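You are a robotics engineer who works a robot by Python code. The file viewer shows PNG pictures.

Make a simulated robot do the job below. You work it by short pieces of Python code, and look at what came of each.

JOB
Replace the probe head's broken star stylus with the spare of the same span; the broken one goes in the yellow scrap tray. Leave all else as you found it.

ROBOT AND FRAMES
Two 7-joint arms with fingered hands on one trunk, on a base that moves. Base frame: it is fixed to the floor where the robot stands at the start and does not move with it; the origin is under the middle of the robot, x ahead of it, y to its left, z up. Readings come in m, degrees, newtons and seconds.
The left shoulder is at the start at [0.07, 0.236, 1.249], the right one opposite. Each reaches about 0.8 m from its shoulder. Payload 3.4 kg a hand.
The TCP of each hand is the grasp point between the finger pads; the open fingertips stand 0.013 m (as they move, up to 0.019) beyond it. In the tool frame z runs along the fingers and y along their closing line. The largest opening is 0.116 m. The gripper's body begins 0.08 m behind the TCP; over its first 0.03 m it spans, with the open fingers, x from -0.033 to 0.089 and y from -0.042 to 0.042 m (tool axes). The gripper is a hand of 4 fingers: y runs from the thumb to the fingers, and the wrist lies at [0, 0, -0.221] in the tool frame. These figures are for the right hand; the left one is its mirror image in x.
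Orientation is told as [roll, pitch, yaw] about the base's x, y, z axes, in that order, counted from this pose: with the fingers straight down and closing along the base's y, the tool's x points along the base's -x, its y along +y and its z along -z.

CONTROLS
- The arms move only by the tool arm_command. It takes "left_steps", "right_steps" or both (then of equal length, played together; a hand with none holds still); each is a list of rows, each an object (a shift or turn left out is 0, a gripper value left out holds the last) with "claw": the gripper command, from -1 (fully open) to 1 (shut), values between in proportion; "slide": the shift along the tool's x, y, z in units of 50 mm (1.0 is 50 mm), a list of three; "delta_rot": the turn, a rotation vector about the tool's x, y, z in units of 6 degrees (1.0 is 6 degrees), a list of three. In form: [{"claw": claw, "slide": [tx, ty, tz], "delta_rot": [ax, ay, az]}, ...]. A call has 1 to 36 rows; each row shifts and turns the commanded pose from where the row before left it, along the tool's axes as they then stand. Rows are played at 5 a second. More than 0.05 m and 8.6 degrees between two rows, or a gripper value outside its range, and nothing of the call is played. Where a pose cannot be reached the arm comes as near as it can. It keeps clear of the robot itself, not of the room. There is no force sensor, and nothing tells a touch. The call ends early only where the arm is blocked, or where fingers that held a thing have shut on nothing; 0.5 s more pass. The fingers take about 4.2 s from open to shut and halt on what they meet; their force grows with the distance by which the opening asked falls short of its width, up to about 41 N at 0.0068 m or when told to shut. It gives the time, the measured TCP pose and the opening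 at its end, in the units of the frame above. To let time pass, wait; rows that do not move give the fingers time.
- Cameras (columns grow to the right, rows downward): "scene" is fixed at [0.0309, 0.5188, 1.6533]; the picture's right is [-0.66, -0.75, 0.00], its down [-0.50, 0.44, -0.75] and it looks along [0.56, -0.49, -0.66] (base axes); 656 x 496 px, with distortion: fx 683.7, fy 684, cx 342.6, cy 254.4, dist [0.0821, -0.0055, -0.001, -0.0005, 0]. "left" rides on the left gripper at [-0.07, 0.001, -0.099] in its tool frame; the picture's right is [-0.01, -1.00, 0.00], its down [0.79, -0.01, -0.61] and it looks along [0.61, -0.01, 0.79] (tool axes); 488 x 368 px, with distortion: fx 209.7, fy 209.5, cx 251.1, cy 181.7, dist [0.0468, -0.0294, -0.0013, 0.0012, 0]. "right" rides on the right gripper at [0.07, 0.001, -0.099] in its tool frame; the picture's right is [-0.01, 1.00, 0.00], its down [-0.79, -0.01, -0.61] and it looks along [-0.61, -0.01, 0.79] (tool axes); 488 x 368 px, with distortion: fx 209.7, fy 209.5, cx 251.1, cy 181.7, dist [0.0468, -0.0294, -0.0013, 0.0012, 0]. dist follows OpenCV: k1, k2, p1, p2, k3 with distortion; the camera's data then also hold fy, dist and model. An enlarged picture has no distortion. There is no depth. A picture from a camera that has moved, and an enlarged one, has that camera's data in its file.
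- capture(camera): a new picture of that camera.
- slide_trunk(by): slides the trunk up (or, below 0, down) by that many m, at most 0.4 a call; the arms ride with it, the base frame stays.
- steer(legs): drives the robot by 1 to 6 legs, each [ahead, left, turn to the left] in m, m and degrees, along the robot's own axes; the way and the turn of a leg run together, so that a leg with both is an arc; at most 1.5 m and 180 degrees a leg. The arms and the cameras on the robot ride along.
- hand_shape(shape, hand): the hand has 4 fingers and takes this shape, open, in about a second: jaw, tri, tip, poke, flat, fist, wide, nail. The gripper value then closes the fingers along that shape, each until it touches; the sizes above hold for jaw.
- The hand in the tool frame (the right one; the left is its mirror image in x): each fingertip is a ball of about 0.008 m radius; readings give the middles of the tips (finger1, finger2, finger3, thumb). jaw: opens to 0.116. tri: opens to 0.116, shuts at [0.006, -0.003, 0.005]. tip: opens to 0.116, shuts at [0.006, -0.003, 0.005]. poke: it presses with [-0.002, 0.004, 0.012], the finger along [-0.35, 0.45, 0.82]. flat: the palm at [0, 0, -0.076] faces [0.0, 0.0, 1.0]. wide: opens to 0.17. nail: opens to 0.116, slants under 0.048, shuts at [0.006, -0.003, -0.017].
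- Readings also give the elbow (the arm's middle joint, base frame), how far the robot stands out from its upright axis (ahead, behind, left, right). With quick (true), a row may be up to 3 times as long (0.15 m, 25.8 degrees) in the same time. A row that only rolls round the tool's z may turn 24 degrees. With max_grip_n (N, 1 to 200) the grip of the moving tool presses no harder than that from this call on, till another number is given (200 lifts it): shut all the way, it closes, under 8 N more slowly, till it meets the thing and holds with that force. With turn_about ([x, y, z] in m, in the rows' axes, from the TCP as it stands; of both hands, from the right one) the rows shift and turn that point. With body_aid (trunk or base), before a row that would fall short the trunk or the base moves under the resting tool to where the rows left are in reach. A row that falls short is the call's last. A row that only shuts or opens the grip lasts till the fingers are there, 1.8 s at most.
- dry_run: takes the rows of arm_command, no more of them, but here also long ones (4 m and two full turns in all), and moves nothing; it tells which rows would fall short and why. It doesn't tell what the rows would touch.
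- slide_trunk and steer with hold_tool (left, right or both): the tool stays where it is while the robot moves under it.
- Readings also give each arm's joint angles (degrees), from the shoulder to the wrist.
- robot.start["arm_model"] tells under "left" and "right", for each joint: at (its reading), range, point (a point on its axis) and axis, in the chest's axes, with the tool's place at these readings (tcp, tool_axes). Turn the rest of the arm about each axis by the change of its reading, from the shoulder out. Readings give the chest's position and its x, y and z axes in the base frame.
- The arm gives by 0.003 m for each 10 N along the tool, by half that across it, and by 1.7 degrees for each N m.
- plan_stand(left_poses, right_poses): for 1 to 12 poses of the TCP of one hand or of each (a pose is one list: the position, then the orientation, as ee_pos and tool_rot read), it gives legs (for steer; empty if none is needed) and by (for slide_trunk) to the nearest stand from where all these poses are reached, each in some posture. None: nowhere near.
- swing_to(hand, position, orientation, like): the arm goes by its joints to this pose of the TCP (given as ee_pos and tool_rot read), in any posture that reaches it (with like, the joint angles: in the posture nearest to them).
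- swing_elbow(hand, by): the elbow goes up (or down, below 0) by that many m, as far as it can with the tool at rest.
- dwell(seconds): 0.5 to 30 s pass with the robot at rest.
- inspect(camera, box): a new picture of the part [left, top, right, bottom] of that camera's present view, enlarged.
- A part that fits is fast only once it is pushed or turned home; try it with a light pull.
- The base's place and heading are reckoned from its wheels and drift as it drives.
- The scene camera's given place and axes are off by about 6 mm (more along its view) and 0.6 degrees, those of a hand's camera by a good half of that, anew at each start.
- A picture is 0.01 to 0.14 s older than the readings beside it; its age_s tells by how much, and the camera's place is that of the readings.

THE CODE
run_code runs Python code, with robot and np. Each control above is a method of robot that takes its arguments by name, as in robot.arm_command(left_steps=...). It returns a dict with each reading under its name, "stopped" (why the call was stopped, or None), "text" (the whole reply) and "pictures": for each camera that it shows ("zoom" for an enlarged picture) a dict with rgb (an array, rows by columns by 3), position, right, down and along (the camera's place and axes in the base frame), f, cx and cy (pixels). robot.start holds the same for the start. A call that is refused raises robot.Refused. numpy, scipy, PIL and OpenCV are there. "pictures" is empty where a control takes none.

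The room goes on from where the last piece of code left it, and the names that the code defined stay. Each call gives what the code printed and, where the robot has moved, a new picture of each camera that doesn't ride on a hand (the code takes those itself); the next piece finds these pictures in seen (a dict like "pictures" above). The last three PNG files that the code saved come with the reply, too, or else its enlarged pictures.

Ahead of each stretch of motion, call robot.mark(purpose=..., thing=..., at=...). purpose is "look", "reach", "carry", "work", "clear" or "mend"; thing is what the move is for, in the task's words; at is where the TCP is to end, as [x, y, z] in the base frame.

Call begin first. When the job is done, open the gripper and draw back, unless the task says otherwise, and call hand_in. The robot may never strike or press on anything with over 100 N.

Request:
begin()

```text
The code runs in /workdir/runs/start0.
t: 0.0
left_ee_pos: [0.3461, 0.4529, 1.1712]
left_tool_rot: [0.0, -0.1, -0.1]
left_opening: 0.1159
left_shape: jaw
left_fingertips: [[-0.0197, 0.0659, 0.0048], [0.0189, 0.0656, 0.0049], [0.0185, -0.0657, 0.0049], [-0.019, -0.0657, 0.005]]
left_joint angles: [28.0, 115.3, -16.5, 110.6, -64.5, 94.2, -78.2]
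left_elbow: [0.0451, 0.4878, 1.3609]
right_ee_pos: [0.3479, 0.0107, 1.2124]
right_tool_rot: [-0.1, 0.0, 0.0]
right_opening: 0.1157
right_shape: jaw
right_fingertips: [[0.0189, 0.0657, 0.0051], [-0.0182, 0.0657, 0.0043], [-0.0184, -0.0669, 0.0054], [0.0191, -0.0647, 0.0051]]
right_joint angles: [97.8, 11.3, -63.9, 100.8, 103.8, -115.2, 4.4]
right_elbow: [0.341, -0.2634, 1.3009]
trunk travel left (down, up): [-0.756, 0.184]
robot x, y, heading: [-0.0029, -0.0014, 0.1]
stands out: [0.442, 0.263, 0.557, 0.324]
chest position: [0.0038, 0.0018, 1.2489]
chest axes: [[1.0, 0.0, -0.002], [0.0, 1.0, -0.0016], [0.002, 0.0016, 1.0]]
at 0 s; pictures: scene
```

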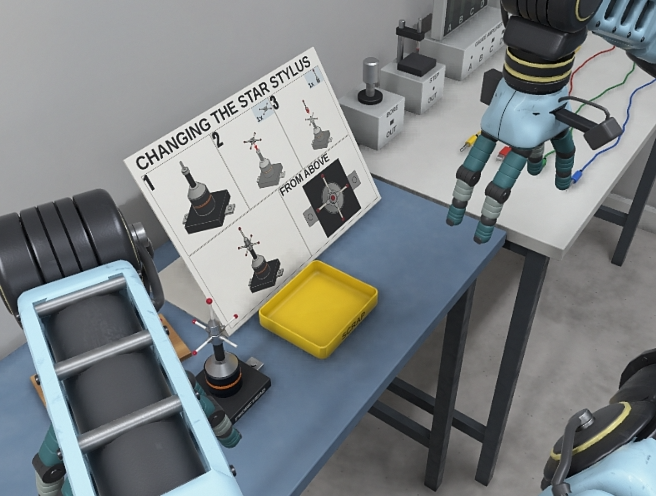

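```python
from PIL import Image
import json
def save(p,name):
    Image.fromarray(np.asarray(p['rgb']).astype(np.uint8)).save(name)
print(robot.start.keys())
print(robot.start['arm_model'])
r=robot.inspect(camera='scene',box=[115,40,395,340]); save(r['pictures']['zoom'],'a.png')
print(r['text'])
print({k:v for k,v in r['pictures']['zoom'].items() if k!='rgb'})
r=robot.capture(camera='left'); L0=r['pictures']['left']; save(L0,'b.png')
r=robot.capture(camera='right'); R0=r['pictures']['right']; save(R0,'c.png')
print({k:v for k,v in L0.items() if k!='rgb'})
```

```text
dict_keys(['stopped', 'text', 't', 'left_ee_pos', 'left_tool_rot', 'left_opening', 'left_shape', 'left_fingertips', 'left_joint angles', 'left_elbow', 'right_ee_pos', 'right_tool_rot', 'right_opening', 'right_shape', 'right_fingertips', 'right_joint angles', 'right_elbow', 'trunk travel left (down, up)', 'robot x, y, heading', 'stands out', 'chest position', 'chest axes', 'pictures', 'arm_model'])
{'left': {'at': [27.97, 115.29, -16.55, 110.59, -64.47, 94.16, -78.19], 'range': [[-66.0, 170.0], [-23.0, 147.0], [-147.0, 147.0], [2.0, 144.0], [-164.0, 164.0], [-115.0, 115.0], [-172.0, 172.0]], 'point': [[0.0675, 0.1672, 0.0005], [0.0675, 0.2341, 0.0006], [0.051, 0.3083, 0.0316], [0.0402, 0.4847, 0.1105], [0.1393, 0.4904, 0.1304], [0.3407, 0.4483, 0.1463], [0.341, 0.4484, 0.0913]], 'axis': [[0.0, -1.0, -0.0016], [0.8823, -0.0007, 0.4708], [0.2011, -0.9036, -0.3783], [0.1567, 0.4109, -0.8981], [-0.9759, 0.2041, -0.0769], [0.2044, 0.9789, 0.0038], [-0.0051, -0.0028, 1.0]], 'slides': [False, False, False, False, False, False, False], 'tcp': [0.3419, 0.4489, -0.0752], 'tool_axes': [[-1.0, -0.0001, -0.0051], [-0.0001, 1.0, 0.0028], [0.0051, 0.0028, -1.0]]}, 'right': {'at': [97.81, 11.31, -63.94, 100.85, 103.85, -115.18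, 4.43], 'range': [[-66.0, 170.0], [-23.0, 147.0], [-147.0, 147.0], [2.0, 144.0], [-164.0, 164.0], [-115.0, 115.0], [-172.0, 172.0]], 'point': [[0.0675, -0.1711, 0.0], [0.0675, -0.238, -0.0001], [0.1472, -0.2541, 0.0109], [0.3364, -0.2665, 0.05], [0.3574, -0.1797, 0.0977], [0.3428, 0.0063, 0.1859], [0.343, 0.0064, 0.1309]], 'axis': [[0.0, -1.0, -0.0016], [0.1379, 0.0015, -0.9904], [0.9712, -0.1963, 0.1349], [-0.2092, -0.4322, 0.8772], [-0.0709, 0.9014, 0.4272], [0.997, 0.0771, 0.003], [0.0028, 0.0021, -1.0]], 'slides': [False, False, False, False, False, False, False], 'tcp': [0.3434, 0.0068, -0.0355], 'tool_axes': [[-1.0, 0.0002, -0.0028], [0.0002, 1.0, 0.0021], [0.0028, 0.0021, -1.0]]}}
1.68 times; it has an f, cx and cy of its own
{'position': array([0.0309, 0.5188, 1.6533]), 'right': array([-0.6605, -0.7508,  0.    ]), 'down': array([-0.4972,  0.4374, -0.7493]), 'along': array([ 0.5626, -0.4949, -0.6622]), 'f': 1151.8, 'cx': 473.6, 'cy': 357.6, 'age_s': 0.12}
{'position': array([0.4153, 0.4515, 1.2693]), 'right': array([ 1.05e-02, -1.00e+00,  7.00e-04]), 'down': array([-0.7965, -0.0079,  0.6046]), 'along': array([-0.6046, -0.0069, -0.7965]), 'f': 209.7, 'cx': 251.1, 'cy': 181.7, 'fy': 209.5, 'dist': array([ 0.0468, -0.0294, -0.0013,  0.0012,  0.    ]), 'model': 'radial', 'age_s': 0.12}
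at 0 s; pictures: a.png, b.png, c.png
```

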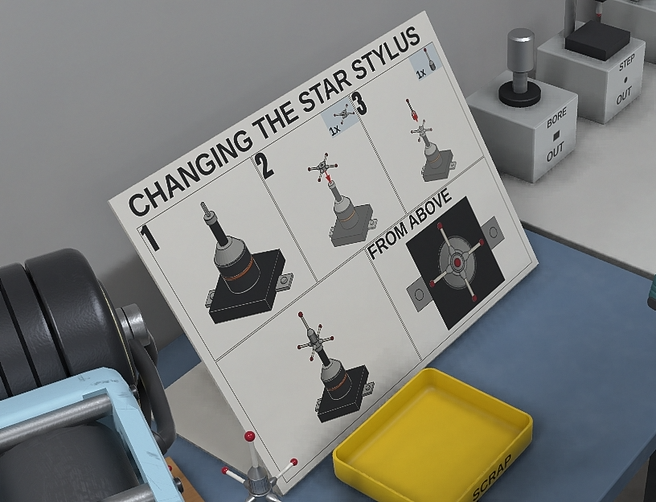

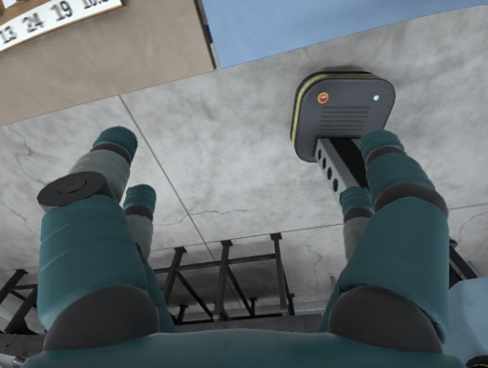

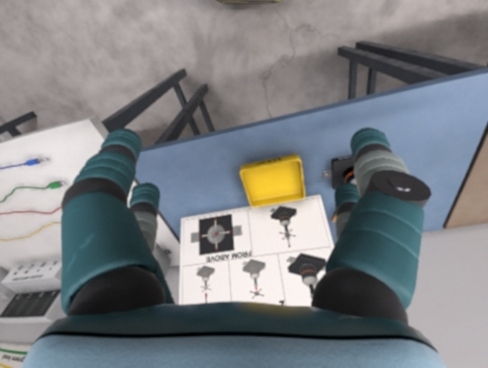

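```python
def zoom(cam,box,name):
    r=robot.inspect(camera=cam,box=box); p=r['pictures']['zoom']; save(p,name); return p
Z1=zoom('scene',[205,85,315,200],'a.png')
Z2=zoom('scene',[265,60,365,160],'b.png')
Z3=zoom('scene',[165,285,295,425],'c.png')
```

```text
at 0 s; pictures: a.png, b.png, c.png
```

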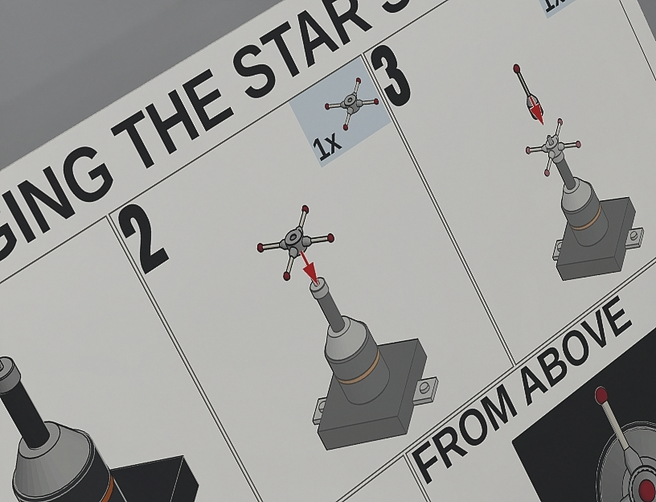

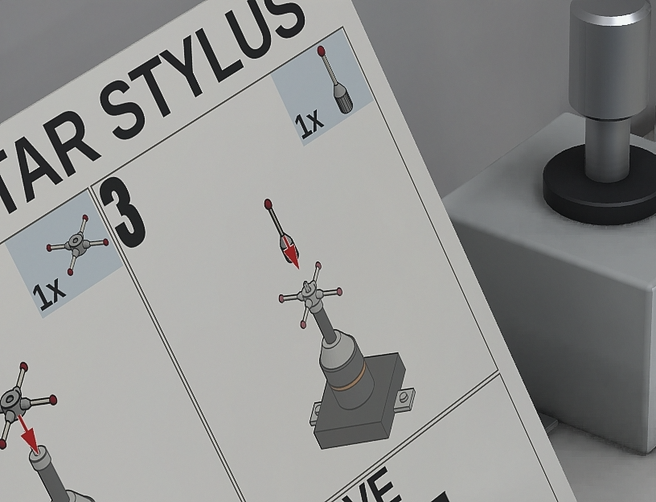

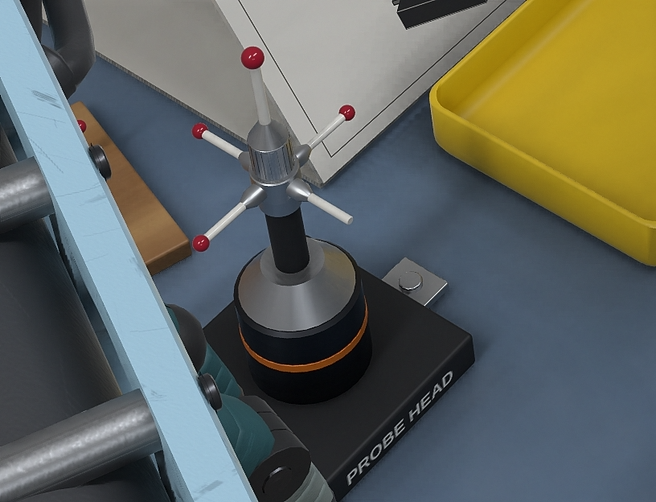

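```python
Z4=zoom('scene',[150,140,260,250],'a.png')
Z5=zoom('scene',[275,145,385,245],'b.png')
Z6=zoom('scene',[175,290,265,380],'c.png')
```

```text
at 0 s; pictures: a.png, b.png, c.png
```

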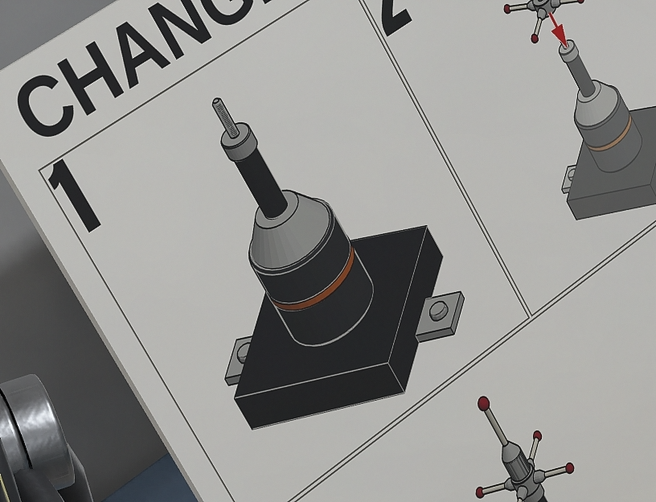

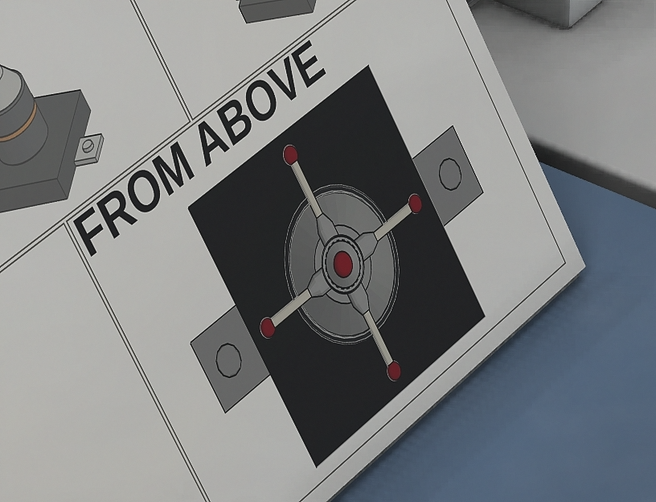

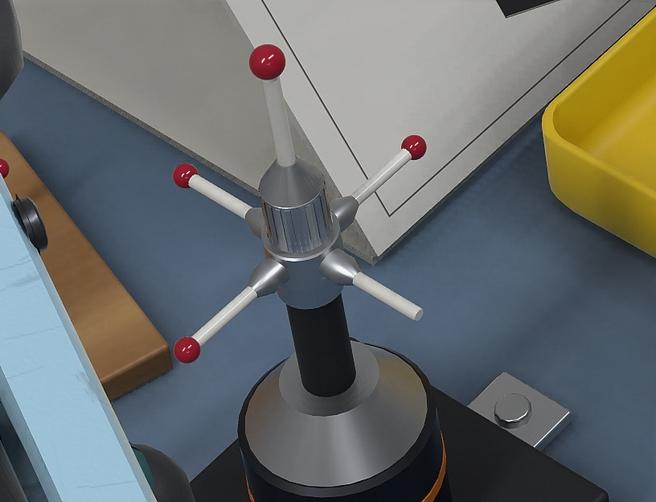

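```python
Z7=zoom('scene',[170,150,215,185],'a.png')
Z8=zoom('right',[300,120,420,250],'b.png')
Z9=zoom('scene',[225,220,290,295],'c.png')
```

```text
at 0 s; pictures: a.png, b.png, c.png
```

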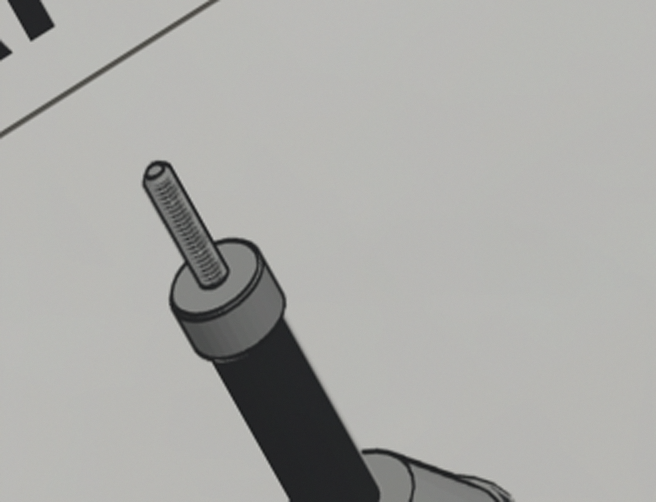

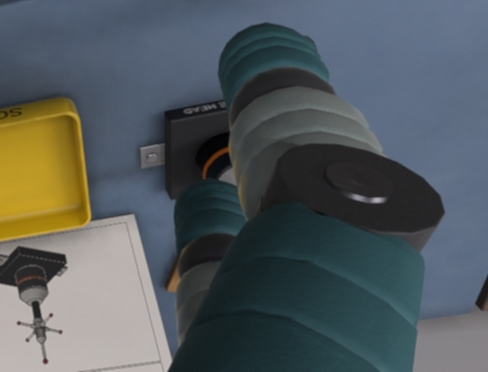

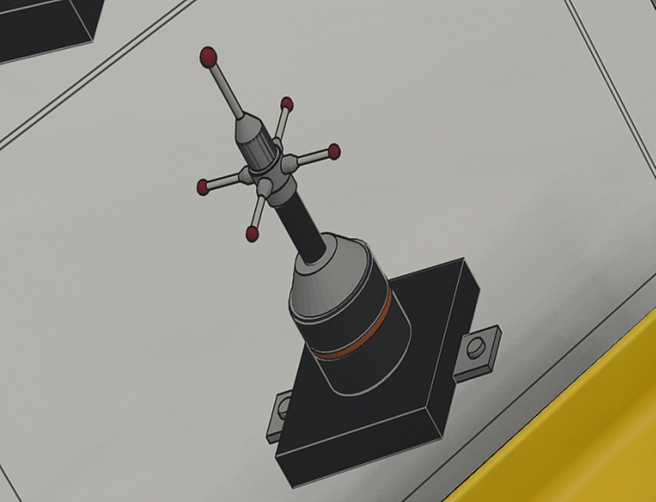

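```python
Z10=zoom('right',[170,140,350,310],'a.png')
Z11=zoom('scene',[235,95,290,155],'b.png')
Z12=zoom('scene',[290,62,335,135],'c.png')
```

```text
at 0 s; pictures: a.png, b.png, c.png
```

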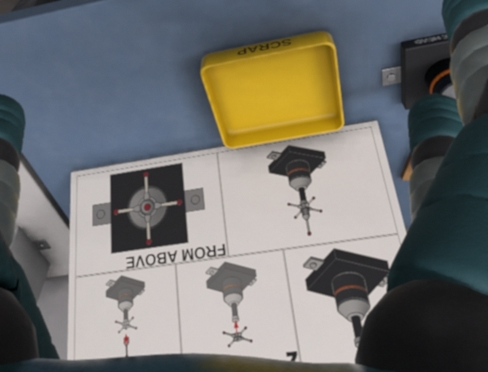

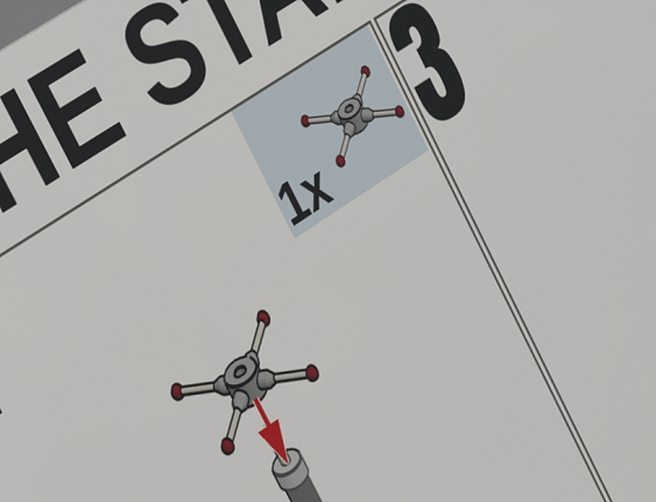

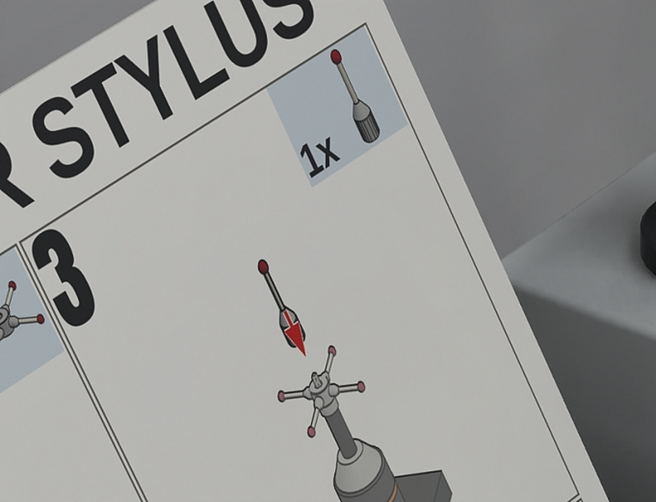

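```python
import cv2
from scipy.spatial.transform import Rotation as Rot
np.set_printoptions(precision=4,suppress=True,linewidth=150)
def ray(p,u,v):
    if 'dist' in p and p.get('dist') is not None:
        K=np.array([[p['f'],0,p['cx']],[0,p.get('fy',p['f']),p['cy']],[0,0,1]])
        x,y=cv2.undistortPoints(np.array([[[u,v]]],float),K,np.array(p['dist']))[0,0]
    else:
        x=(u-p['cx'])/p['f']; y=(v-p['cy'])/p['f']
    d=x*np.array(p['right'])+y*np.array(p['down'])+np.array(p['along'])
    return np.array(p['position'],float), d/np.linalg.norm(d)
def proj(p,X):
    X=np.array(X,float)-p['position']
    c=np.array([X@p['right'],X@p['down'],X@p['along']])
    if 'dist' in p and p.get('dist') is not None:
        K=np.array([[p['f'],0,p['cx']],[0,p.get('fy',p['f']),p['cy']],[0,0,1]])
        return cv2.projectPoints(c.reshape(1,1,3),np.zeros(3),np.zeros(3),K,np.array(p['dist']))[0][0,0]
    return np.array([p['cx']+p['f']*c[0]/c[2],p['cy']+p['f']*c[1]/c[2]])
def tri(*obs):
    A=np.zeros((3,3));b=np.zeros(3);rs=[]
    for p,u,v in obs:
        o,d=ray(p,u,v);M=np.eye(3)-np.outer(d,d);A+=M;b+=M@o;rs.append((o,M))
    X=np.linalg.solve(A,b)
    return X,[round(float(np.linalg.norm(M@(X-o))),4) for o,M in rs]
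def onz(p,u,v,z):
    o,d=ray(p,u,v);return o+d*(z-o[2])/d[2]
S0=robot.start['pictures']['scene']
print('bolt',tri((Z6,512,408),(Z8,151,156)))
print('base top corner',tri((Z3,473,335),(Z8,168,121)))
print('card bl',tri((Z6,375,262),(Z8,133,215)))
print('card br',tri((S0,381,198),(Z10,71,172)))
for k in ['Z3','Z6','Z8']: print({a:b for a,b in globals()[k].items() if a!='rgb'})
```

```text
bolt (array([0.5902, 0.1955, 0.8809]), [0.0035, 0.0035])
base top corner (array([0.5459, 0.1972, 0.8917]), [0.0021, 0.0021])
card bl (array([0.6582, 0.1928, 0.8793]), [0.0022, 0.0022])
card br (array([ 0.7384, -0.2002,  0.893 ]), [0.0073, 0.0073])
{'position': array([0.0309, 0.5188, 1.6533]), 'right': array([-0.6605, -0.7508,  0.    ]), 'down': array([-0.4972,  0.4374, -0.7493]), 'along': array([ 0.5626, -0.4949, -0.6622]), 'f': 2462.7, 'cx': 731.1, 'cy': -109.8, 'age_s': 0.12}
{'position': array([0.0309, 0.5188, 1.6533]), 'right': array([-0.6605, -0.7508,  0.    ]), 'down': array([-0.4972,  0.4374, -0.7493]), 'along': array([ 0.5626, -0.4949, -0.6622]), 'f': 3825.0, 'cx': 1010.5, 'cy': -198.3, 'age_s': 0.12}
{'position': array([0.2792, 0.0102, 1.3111]), 'right': array([ 0.0096,  1.    , -0.0015]), 'down': array([ 0.7955, -0.0068,  0.606 ]), 'along': array([ 0.6059, -0.007 , -0.7955]), 'f': 604.1, 'cx': -64.5, 'cy': 176.5, 'age_s': 0.116}
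at 0 s; pictures: none, as the robot has not moved
```

```python
ZT=0.876
for n,(u,v) in dict(edge1=(505,231),edge2=(295,495),tray1=(323,358),tray2=(377,305),leg1=(433,487)).items():
    print(n,onz(S0,u,v,ZT))
print('leg floor',onz(S0,433,487,0),onz(S0,484,482,0))
print('rack corner',onz(Z6,172,371,ZT),onz(Z3,78,103,ZT+0.012))
print('R edge',onz(R0,143,149,ZT),onz(R0,487,71,ZT),onz(R0,447,228,ZT))
print('L edge',onz(L0,218,69,ZT),onz(L0,487,8,ZT))
def topview(p,z,x0,x1,y0,y1,res):
    xs=np.arange(x1,x0,-res);ys=np.arange(y1,y0,-res)
    X,Y=np.meshgrid(xs,ys,indexing='ij')
    P=np.stack([X,Y,np.full_like(X,z)],-1)-p['position']
    c=np.stack([P@p['right'],P@p['down'],P@p['along']],-1)
    K=np.array([[p['f'],0,p['cx']],[0,p.get('fy',p['f']),p['cy']],[0,0,1]])
    uv=cv2.projectPoints(c.reshape(-1,1,3),np.zeros(3),np.zeros(3),K,np.array(p.get('dist',np.zeros(5))))[0].reshape(*X.shape,2).astype(np.float32)
    return cv2.remap(np.asarray(p['rgb']).astype(np.uint8),uv[...,0],uv[...,1],cv2.INTER_CUBIC)
Image.fromarray(topview(S0,ZT,0.2,1.0,-0.4,0.6,0.00125)).save('a.png')
for z in [0.97,0.98,0.99,1.0]:
    B=[onz(Z6,u,v,z) for u,v in [(185.5,175.5),(413.5,147),(187.5,349.5),(419,314)]]
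    print(z,B,(B[1]+B[2])/2,np.linalg.norm(B[1]-B[2]),np.degrees(np.arctan2(*(B[2]-B[1])[[1,0]])),np.degrees(np.arctan2(*(B[0]-B[3])[[1,0]])))
print('base top',[onz(Z3,u,v,0.892) for u,v in [(473,335),(333,481),(203,328)]], onz(Z6,512,408,0.881))
zoom('left',[0,0,240,110],'b.png');zoom('scene',[0,290,200,450],'c.png');
```

```text
edge1 [ 0.5477 -0.3203  0.876 ]
edge2 [0.3969 0.2741 0.876 ]
tray1 [0.5384 0.1106 0.876 ]
tray2 [ 0.5645 -0.0231  0.876 ]
leg1 [0.2931 0.1398 0.876 ]
leg floor [ 0.5887 -0.2872  0.    ] [ 0.5108 -0.399   0.    ]
rack corner [0.6672 0.2524 0.876 ] [0.7624 0.2472 0.888 ]
R edge [ 0.5135 -0.2429  0.876 ] [0.3577 0.4443 0.876 ] [0.7948 0.6033 0.876 ]
L edge [0.3508 0.5055 0.876 ] [0.4393 0.1062 0.876 ]
0.97 [array([0.6408, 0.2492, 0.97  ]), array([0.6121, 0.2021, 0.97  ]), array([0.5934, 0.2784, 0.97  ]), array([0.5669, 0.2319, 0.97  ])] [0.6028 0.2403 0.97  ] 0.07853179022336494 103.76209343067205 13.152806540558279
0.98 [array([0.6319, 0.2531, 0.98  ]), array([0.6036, 0.2068, 0.98  ]), array([0.5852, 0.2819, 0.98  ]), array([0.559 , 0.2361, 0.98  ])] [0.5944 0.2444 0.98  ] 0.07738248844927782 103.76209343067202 13.152806540558286
0.99 [array([0.623, 0.257, 0.99 ]), array([0.5951, 0.2114, 0.99  ]), array([0.577 , 0.2855, 0.99  ]), array([0.5512, 0.2403, 0.99  ])] [0.586  0.2484 0.99  ] 0.07623318667519094 103.76209343067204 13.152806540558275
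1.0 [array([0.6141, 0.261 , 1.    ]), array([0.5866, 0.216 , 1.    ]), array([0.5687, 0.289 , 1.    ]), array([0.5433, 0.2445, 1.    ])] [0.5777 0.2525 1.    ] 0.07508388490110388 103.76209343067201 13.152806540558242
base top [array([0.5483, 0.1969, 0.892 ]), array([0.5283, 0.2759, 0.892 ]), array([0.6203, 0.2736, 0.892 ])] [0.5944 0.1947 0.881 ]
at 0 s; pictures: a.png, b.png, c.png
```

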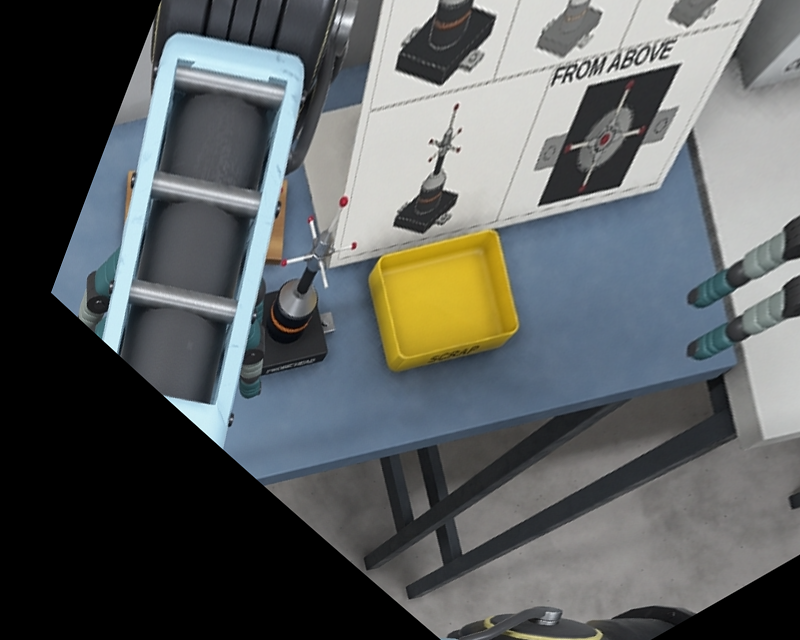

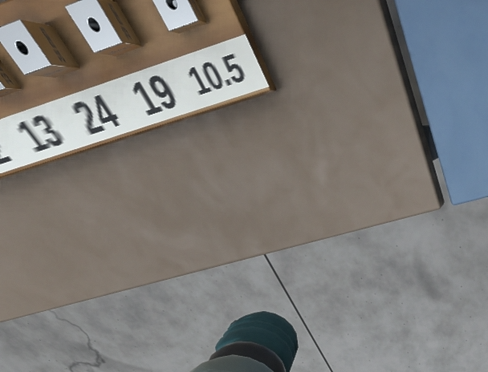

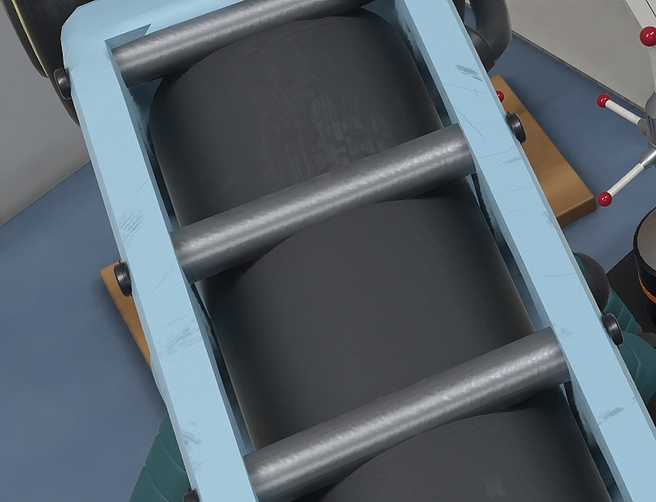

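```python
for z in (0.0,0.2,0.3):
    print(z,[onz(L0,u,v,z) for u,v in [(345,68),(294,110),(395,95),(300,160)]])
print('legs',[onz(R0,u,v,0) for u,v in [(343,53),(360,47),(181,74),(202,88)]])
AM=robot.start['arm_model']
def fk(side,q,full=False):
    m=AM[side];R=np.eye(3);t=np.zeros(3);pts=[];axs=[]
    for i in range(7):
        a=np.array(m['axis'][i]);a=a/np.linalg.norm(a);p=np.array(m['point'][i])
        pts.append(R@p+t);axs.append(R@a)
        Ri=Rot.from_rotvec(a*np.radians(q[i]-m['at'][i])).as_matrix()
        t=R@(p-Ri@p)+t;R=R@Ri
    P=R@np.array(m['tcp'])+t;T=R@np.array(m['tool_axes']).T
    return (P,T,pts,axs) if full else (P,T)
for q4 in (2,10,20,30,45,60):
    q=list(AM['left']['at']);q[3]=q4;P,T,pts,_=fk('left',q,True);print(q4,np.linalg.norm(pts[5]-pts[1]))
print(robot.plan_stand(left_poses=[[0.74,0.285,0.9,0,0,-31],[0.74,0.41,0.9,0,0,-31],[0.581,0.251,1.0,0,0,-31],[0.6,0.06,0.91,0,0,-31]],right_poses=[[0.581,0.251,1.01,0,0,0],[0.581,0.251,1.1,0,0,0]])['text'])
# card top-left corner: in the vertical plane of the card's left edge
o,d=ray(S0,124,160);n=np.array([-0.242,0.97,0]);print('card TL',o+d*((np.array([0.660,0.193,0.879])-o)@n)/(d@n))
o,d=ray(Z6,267,62);s=(np.array([0.581,0.251])-o[:2])@d[:2]/(d[:2]@d[:2]);print('top ruby',o+s*d)
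```

```text
0.0 [array([ 0.2157, -0.0502,  0.    ]), array([-0.0057,  0.1892,  0.    ]), array([ 0.0798, -0.3723,  0.    ]), array([-0.3534,  0.0992,  0.    ])]
0.2 [array([0.2471, 0.0288, 0.2   ]), array([0.0606, 0.2305, 0.2   ]), array([ 0.1326, -0.2425,  0.2   ]), array([-0.2323,  0.1547,  0.2   ])]
0.3 [array([0.2628, 0.0684, 0.3   ]), array([0.0938, 0.2512, 0.3   ]), array([ 0.1591, -0.1776,  0.3   ]), array([-0.1717,  0.1825,  0.3   ])]
legs [array([0.4274, 0.4917, 0.    ]), array([0.4022, 0.5728, 0.    ]), array([ 0.5168, -0.3869,  0.    ]), array([ 0.5897, -0.2808,  0.    ])]
2 0.5778604973028109
10 0.5797608323397638
20 0.5781749848658877
30 0.5722006617804206
45 0.5551202027565828
60 0.5285715363563733
legs: [[0.3, 0.15, 0.0]]
by: 0.0
card TL [0.8007 0.2281 1.1399]
top ruby [0.5812 0.2515 1.056 ]
at 0 s; pictures: scene
```

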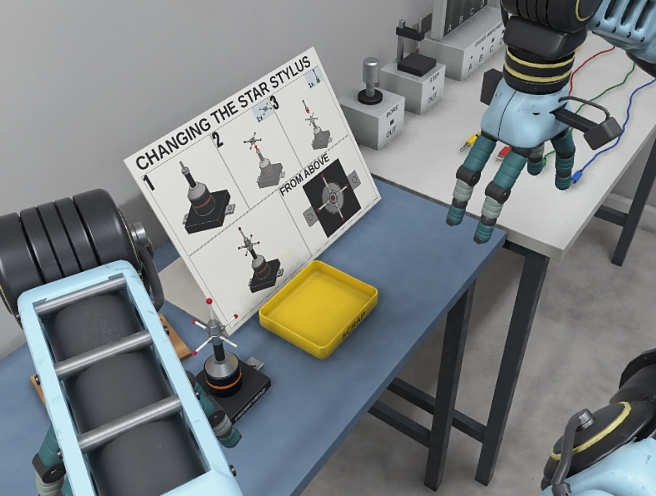

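```python
robot.mark(purpose='reach',thing='probe head',at=[0.515,0.157,1.212])
st=robot.steer(legs=[[0.178,0.102,6]])
print(st['text'])
r=robot.capture(camera='right'); R1=r['pictures']['right']; save(R1,'a.png')
r=robot.capture(camera='left'); L1=r['pictures']['left']; save(L1,'b.png')
Zr=zoom('scene',[20,300,210,445],'c.png')
```

```text
t: 2.5
left_ee_pos: [0.4676, 0.597, 1.1724]
left_tool_rot: [0.0, 0.0, 6.1]
left_opening: 0.1159
left_shape: jaw
left_fingertips: [[-0.0197, 0.0659, 0.0048], [0.0189, 0.0656, 0.0049], [0.0185, -0.0657, 0.0049], [-0.019, -0.0657, 0.005]]
left_joint angles: [27.8, 115.2, -16.4, 110.5, -64.4, 94.2, -78.2]
left_elbow: [0.1618, 0.6001, 1.3601]
right_ee_pos: [0.5169, 0.1582, 1.2123]
right_tool_rot: [-0.1, 0.1, 6.1]
right_opening: 0.1157
right_shape: jaw
right_fingertips: [[0.0189, 0.0657, 0.0051], [-0.0182, 0.0657, 0.0043], [-0.0184, -0.0669, 0.0054], [0.0191, -0.0647, 0.0051]]
right_joint angles: [97.8, 11.3, -63.9, 100.7, 103.9, -115.3, 4.4]
right_elbow: [0.537, -0.1138, 1.299]
trunk travel left (down, up): [-0.756, 0.184]
robot x, y, heading: [0.174, 0.1117, 6.5]
stands out: [0.441, 0.263, 0.556, 0.324]
chest position: [0.1746, 0.1125, 1.2496]
chest axes: [[0.9941, 0.1085, -0.0014], [-0.1085, 0.9941, -0.001], [0.0013, 0.0012, 1.0]]
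at 3 s; pictures: scene, a.png, b.png, c.png
```

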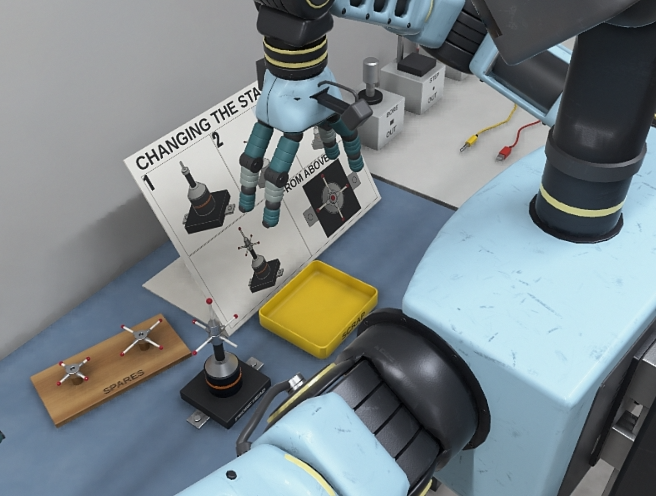

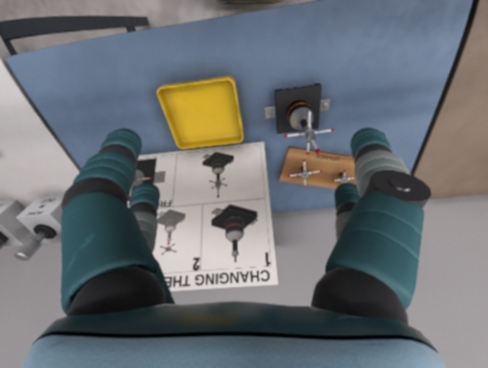

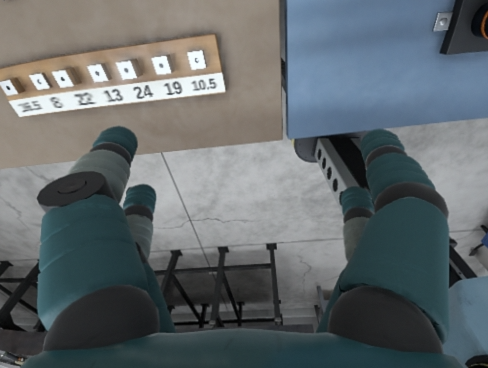

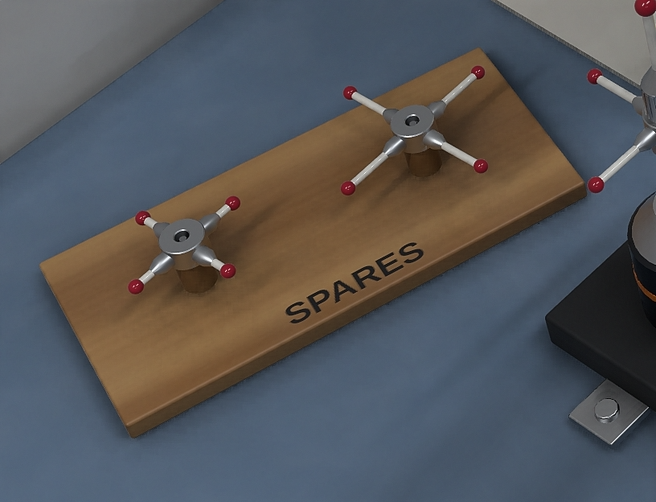

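```python
from scipy import ndimage as ndi
from scipy.optimize import least_squares
def rubies(p,minA=30):
    im=np.asarray(p['rgb']).astype(float)
    red=im[...,0]-np.maximum(im[...,1],im[...,2])
    m=(im[...,0]>1.9*im[...,1])&(red>30)&(im[...,2]>0.9*im[...,1])
    m=ndi.binary_fill_holes(ndi.binary_closing(m,iterations=1))
    lab,n=ndi.label(m);out=[]
    for i in range(1,n+1):
        k=(lab==i)
        if k.sum()<minA: continue
        c=max(cv2.findContours(k.astype(np.uint8),cv2.RETR_EXTERNAL,cv2.CHAIN_APPROX_NONE)[0],key=len)
        h=cv2.convexHull(c)[:,0,:].astype(float)
        yy,xx=np.nonzero(k)
        f=least_squares(lambda a:np.hypot(h[:,0]-a[0],h[:,1]-a[1])-a[2],[xx.mean(),yy.mean(),np.sqrt(k.sum()/np.pi)],loss='soft_l1',f_scale=0.4)
        out.append((round(f.x[0],1),round(f.x[1],1),round(f.x[2]+0.3,1)))
    return [tuple(map(float,o)) for o in out]
SA=zoom('scene',[92,298,202,380],'a.png');print(rubies(SA))
SB=zoom('scene',[20,330,130,412],'x.png');print(rubies(SB))
SP=zoom('scene',[165,290,275,372],'b.png');print(rubies(SP))
RZ1=zoom('right',[255,80,375,195],'c.png');print(rubies(RZ1,15))
SBase=robot.inspect(camera='scene',box=[170,350,280,435])['pictures']['zoom']
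```

```text
[(405.0, 138.3, 11.4), (608.6, 145.7, 13.0), (182.1, 174.6, 12.0), (410.1, 302.3, 12.3), (610.5, 335.0, 13.8), (178.0, 340.5, 12.3)]
[(604.9, 150.4, 12.4), (401.1, 176.4, 12.3), (241.9, 203.1, 12.7), (392.8, 296.8, 13.3), (229.3, 324.9, 13.4)]
[(261.4, 71.0, 18.6), (419.4, 162.2, 12.6), (173.6, 193.1, 12.8), (175.5, 380.2, 13.7)]
[(301.0, 161.6, 5.3), (150.6, 179.3, 5.2), (254.6, 229.1, 8.7), (222.9, 235.4, 4.3), (210.8, 258.9, 3.2), (341.5, 293.5, 3.2), (264.3, 294.5, 3.0), (161.4, 309.0, 2.8), (305.0, 324.7, 3.4), (214.0, 341.9, 2.5)]
at 3 s; pictures: x.png, b.png, c.png
```

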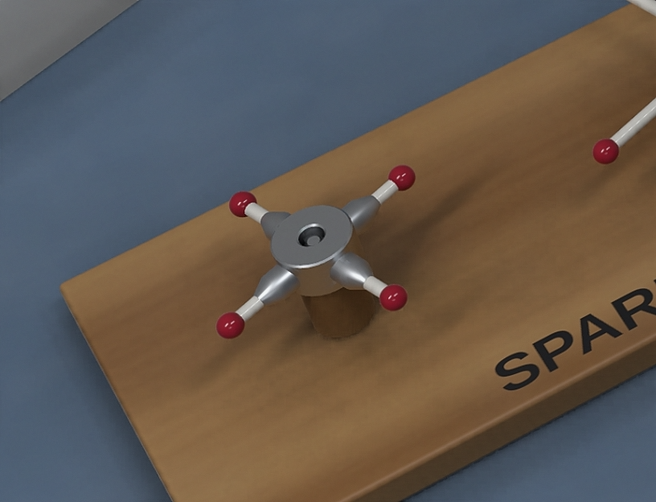

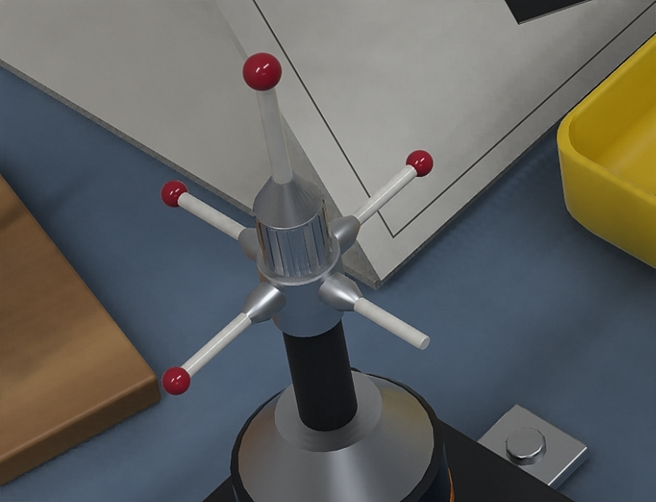

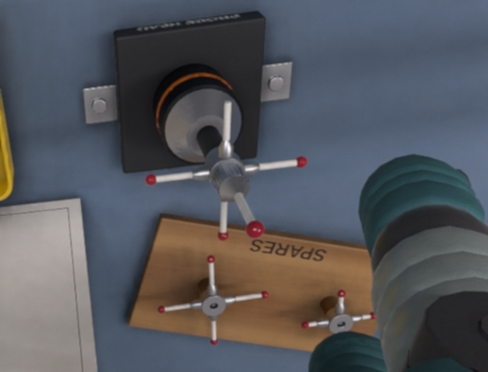

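```python
M={'top':((SP,261.4,71.0),(RZ1,254.6,229.1)),'pR':((SP,419.4,162.2),(RZ1,150.6,179.3)),'pB':((SP,173.6,193.1),(RZ1,222.9,235.4)),'pL':((SP,175.5,380.2),(RZ1,301,161.6)),
'aR':((SA,405,138.3),(RZ1,161.4,309)),'aB':((SA,182.1,174.6),(RZ1,214,341.9)),'aF':((SA,410.1,302.3),(RZ1,210.8,258.9)),'aL':((SA,178,340.5),(RZ1,264.3,294.5)),
'bR':((SB,401.1,176.4),(RZ1,305,324.7)),'bF':((SB,392.8,296.8),(RZ1,341.5,293.5)),'boltR':((SP,525,443),(RZ1,98,105.5)),'boltL':((Zr,606,408.5),(RZ1,276.5,83.5))}
X={}
for k,v in M.items():
    X[k],e=tri(*v);print(k,X[k],e)
print('span broken',np.linalg.norm(X['pR']-X['pL']),'A',np.linalg.norm(X['aR']-X['aL']),np.linalg.norm(X['aF']-X['aB']),'B',np.linalg.norm(X['bR']-X['bF'])*2**.5)
robot.mark(purpose='reach',thing='centre stylus',at=[0.581,0.251,1.015])
st=robot.hand_shape(shape='tri',hand='right');print(st['right_fingertips'],st['right_opening'],st['right_ee_pos'],st['right_tool_rot'])
r=robot.capture(camera='right'); save(r['pictures']['right'],'a.png')
```

```text
top [0.5764 0.2537 1.0611] [0.0004, 0.0004]
pR [0.5828 0.2185 1.0053] [0.0004, 0.0004]
pB [0.6112 0.2623 1.0031] [0.0002, 0.0002]
pL [0.5687 0.2895 1.0008] [0.0003, 0.0003]
aR [0.718  0.265  0.9205] [0.0012, 0.0012]
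aB [0.7452 0.3102 0.9179] [0.0013, 0.0013]
aF [0.6751 0.2897 0.9179] [0.0005, 0.0005]
aL [0.7014 0.3351 0.9158] [0.0009, 0.0009]
bR [0.7254 0.373  0.9147] [0.0013, 0.0013]
bF [0.6965 0.3897 0.9136] [0.0008, 0.0008]
boltR [0.5866 0.2007 0.8939] [0.0015, 0.0015]
boltL [0.5643 0.3074 0.8884] [0.0015, 0.0015]
span broken 0.07251967470972519 A 0.0722309537752206 0.07305415329419013 B 0.047296552110469285
[[0.0189, 0.0657, 0.0051], [-0.0182, 0.0657, 0.0043], [-0.0184, -0.0669, 0.0054], [0.0191, -0.0647, 0.0051]] 0.1157 [0.5181, 0.1595, 1.2125] [-0.1, 0.1, 6.1]
at 3 s; pictures: scene, a.png
```

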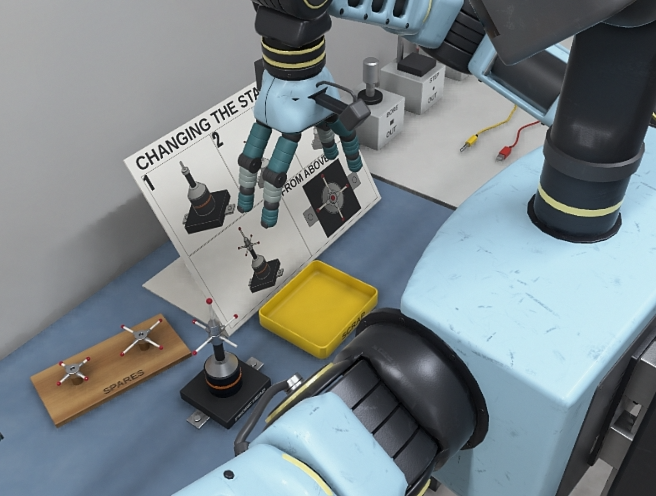

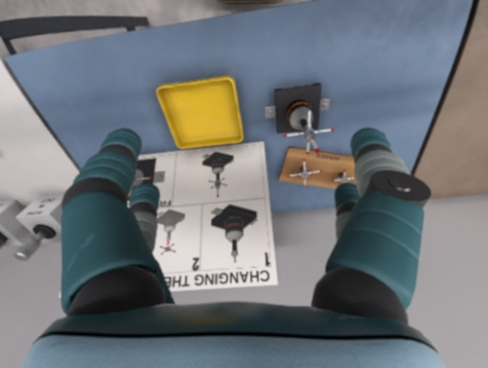

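```python
RD=np.diag([-1.,1,-1])
def Rof(rpy): return Rot.from_euler('xyz',rpy,degrees=True).as_matrix()@RD
def rpy(R): return Rot.from_matrix(R@RD).as_euler('xyz',degrees=True)
def pose(side): return np.array(st[side+'_ee_pos'],float),Rof(st[side+'_tool_rot'])
def rows_from(p0,R0_,poses,claws=None):
    rows=[];p=np.array(p0,float);R=R0_
    for i,(P,Q) in enumerate(poses):
        row={'slide':[float(a) for a in R.T@(P-p)/0.05],'delta_rot':[float(a) for a in Rot.from_matrix(R.T@Q).as_rotvec(degrees=True)/6]}
        if claws is not None and claws[i] is not None: row['claw']=float(claws[i])
        rows.append(row);p=np.array(P,float);R=Q
    return rows
def show(side):
    print(side,st['t'],st['stopped'],st[side+'_ee_pos'],st[side+'_tool_rot'],'open',st[side+'_opening'],'\n  tips',st[side+'_fingertips'],'\n  q',st[side+'_joint angles'],'elbow',st[side+'_elbow'],'base',st['robot x, y, heading'],st['chest position'])
def cmd(**k):
    global st
    st=robot.arm_command(**k);return st
def line(side,P,e1,n,claw=None,e0=None):
    p0,R0_=pose(side);e0=np.array(st[side+'_tool_rot'] if e0 is None else e0,float);e1=np.array(e1,float)
    ps=[(p0+(np.array(P)-p0)*s,Rof(e0+(e1-e0)*s)) for s in np.arange(1,n+1)/n]
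    return rows_from(p0,R0_,ps,[claw]*n)
OBS=[]  # cam, pose id, picture, landmark, u, v, sigma px
def meta(p): return {k:v for k,v in p.items() if k!='rgb'}
for k,v in M.items(): OBS.append(('scene',0,meta(v[0][0]),k,v[0][1],v[0][2],1.5 if 'bolt' in k else 0.5))
OBS+= [('scene',0,meta(SB),'bB',241.9,203.1,0.5),('scene',0,meta(SB),'bL',229.3,324.9,0.5)]
RZ2=zoom('right',[255,80,375,195],'c.png');print(rubies(RZ2,15));print(meta(RZ1),meta(RZ2))
rows=line('right',[0.577,0.254,1.10],[0,0,-170],22)
print(robot.dry_run(right_steps=rows)['text'])
```

```text
[(300.7, 160.2, 5.5), (149.8, 177.8, 5.2), (254.3, 227.7, 8.7), (222.2, 234.1, 4.5), (210.4, 258.5, 3.3), (341.5, 293.5, 3.2), (264.5, 294.2, 3.0), (160.8, 308.6, 3.0), (305.1, 324.5, 3.3), (213.5, 341.0, 2.9)]
{'position': array([0.4474, 0.1512, 1.311 ]), 'right': array([-0.0993,  0.9951, -0.0008]), 'down': array([0.7924, 0.0797, 0.6048]), 'along': array([ 0.6019,  0.0593, -0.7964]), 'f': 684.7, 'cx': 38.3, 'cy': 328.8, 'age_s': 0.12} {'position': array([0.449 , 0.1525, 1.3117]), 'right': array([-0.0987,  0.9952, -0.0018]), 'down': array([0.7926, 0.0797, 0.6046]), 'along': array([ 0.6018,  0.0583, -0.7966]), 'f': 684.7, 'cx': 38.3, 'cy': 328.8, 'age_s': 0.119}
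every row is in reach
right fingertips at the last pose, as now bent (base frame): [[0.606, 0.191, 1.096], [0.568, 0.184, 1.096], [0.545, 0.314, 1.096], [0.582, 0.321, 1.096]]
at 3 s; pictures: scene, c.png
```

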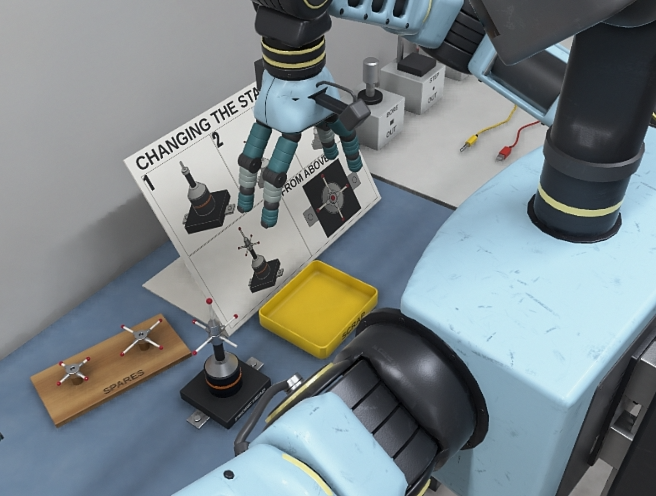

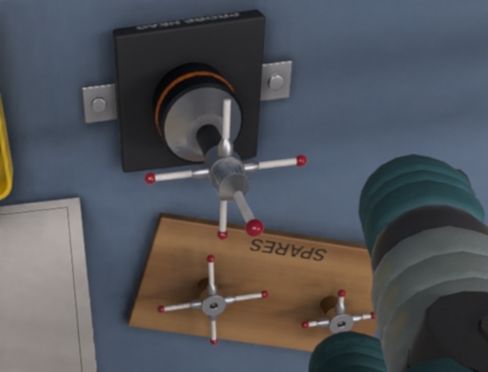

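```python
for k,(u,v) in {'pL':(300.7,160.2),'pR':(149.8,177.8),'top':(254.3,227.7),'pB':(222.2,234.1),'aF':(210.4,258.5),'bF':(341.5,293.5),'aL':(264.5,294.2),'aR':(160.8,308.6),'bR':(305.1,324.5),'aB':(213.5,341.0),'boltR':(97.5,105),'boltL':(276,83)}.items():
    OBS.append(('right',1,meta(RZ2),k,u,v,1.2 if 'bolt' in k else 0.5))
robot.mark(purpose='reach',thing='centre stylus',at=[0.577,0.254,1.02])
cmd(right_steps=line('right',[0.566,0.238,1.135],[0,0,-80],11,claw=0.1));show('right')
r=robot.capture(camera='right'); R2=r['pictures']['right'];save(R2,'a.png')
def boxfor(p,pts,m=14):
    uv=np.array([proj(p,x) for x in pts]);H,W=p['rgb'].shape[:2]
    lo=np.maximum(uv.min(0)-m,0);hi=np.minimum(uv.max(0)+m,[W,H]);return [int(lo[0]),int(lo[1]),int(hi[0]),int(hi[1])]
RZ3=zoom('right',boxfor(R2,[X[k] for k in ('top','pL','pR','pB')],25),'b.png');print(rubies(RZ3,15))
print({k:proj(R2,X[k]).round() for k in X})
```

```text
right 6.3 None [0.5647, 0.2375, 1.1354] [-0.2, 0.0, -80.0] open 0.052 
  tips [[0.0186, 0.0344, 0.0049], [-0.0193, 0.0337, 0.0048], [-0.019, -0.0334, 0.0056], [0.0185, -0.0334, 0.0046]] 
  q [106.2, 1.4, -88.0, 82.4, 105.9, -94.4, 78.0] elbow [0.5246, -0.0647, 1.326] base [0.1741, 0.1117, 6.5] [0.1751, 0.1144, 1.2496]
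[(208.8, 37.5, 9.9), (438.6, 76.1, 6.4), (314.8, 156.4, 8.0), (223.2, 209.3, 13.6), (211.4, 266.2, 7.1)]
{'top': array([267., 108.]), 'pR': array([263., 124.]), 'pB': array([299.,  86.]), 'pL': array([263.,  46.]), 'aR': array([365.,  82.]), 'aB': array([402.,  47.]), 'aF': array([342.,  55.]), 'aL': array([379.,  15.]), 'bR': array([416., -21.]), 'bF': array([399., -48.]), 'boltR': array([260., 107.]), 'boltL': array([259.,  20.])}
at 6 s; pictures: scene, a.png, b.png
```

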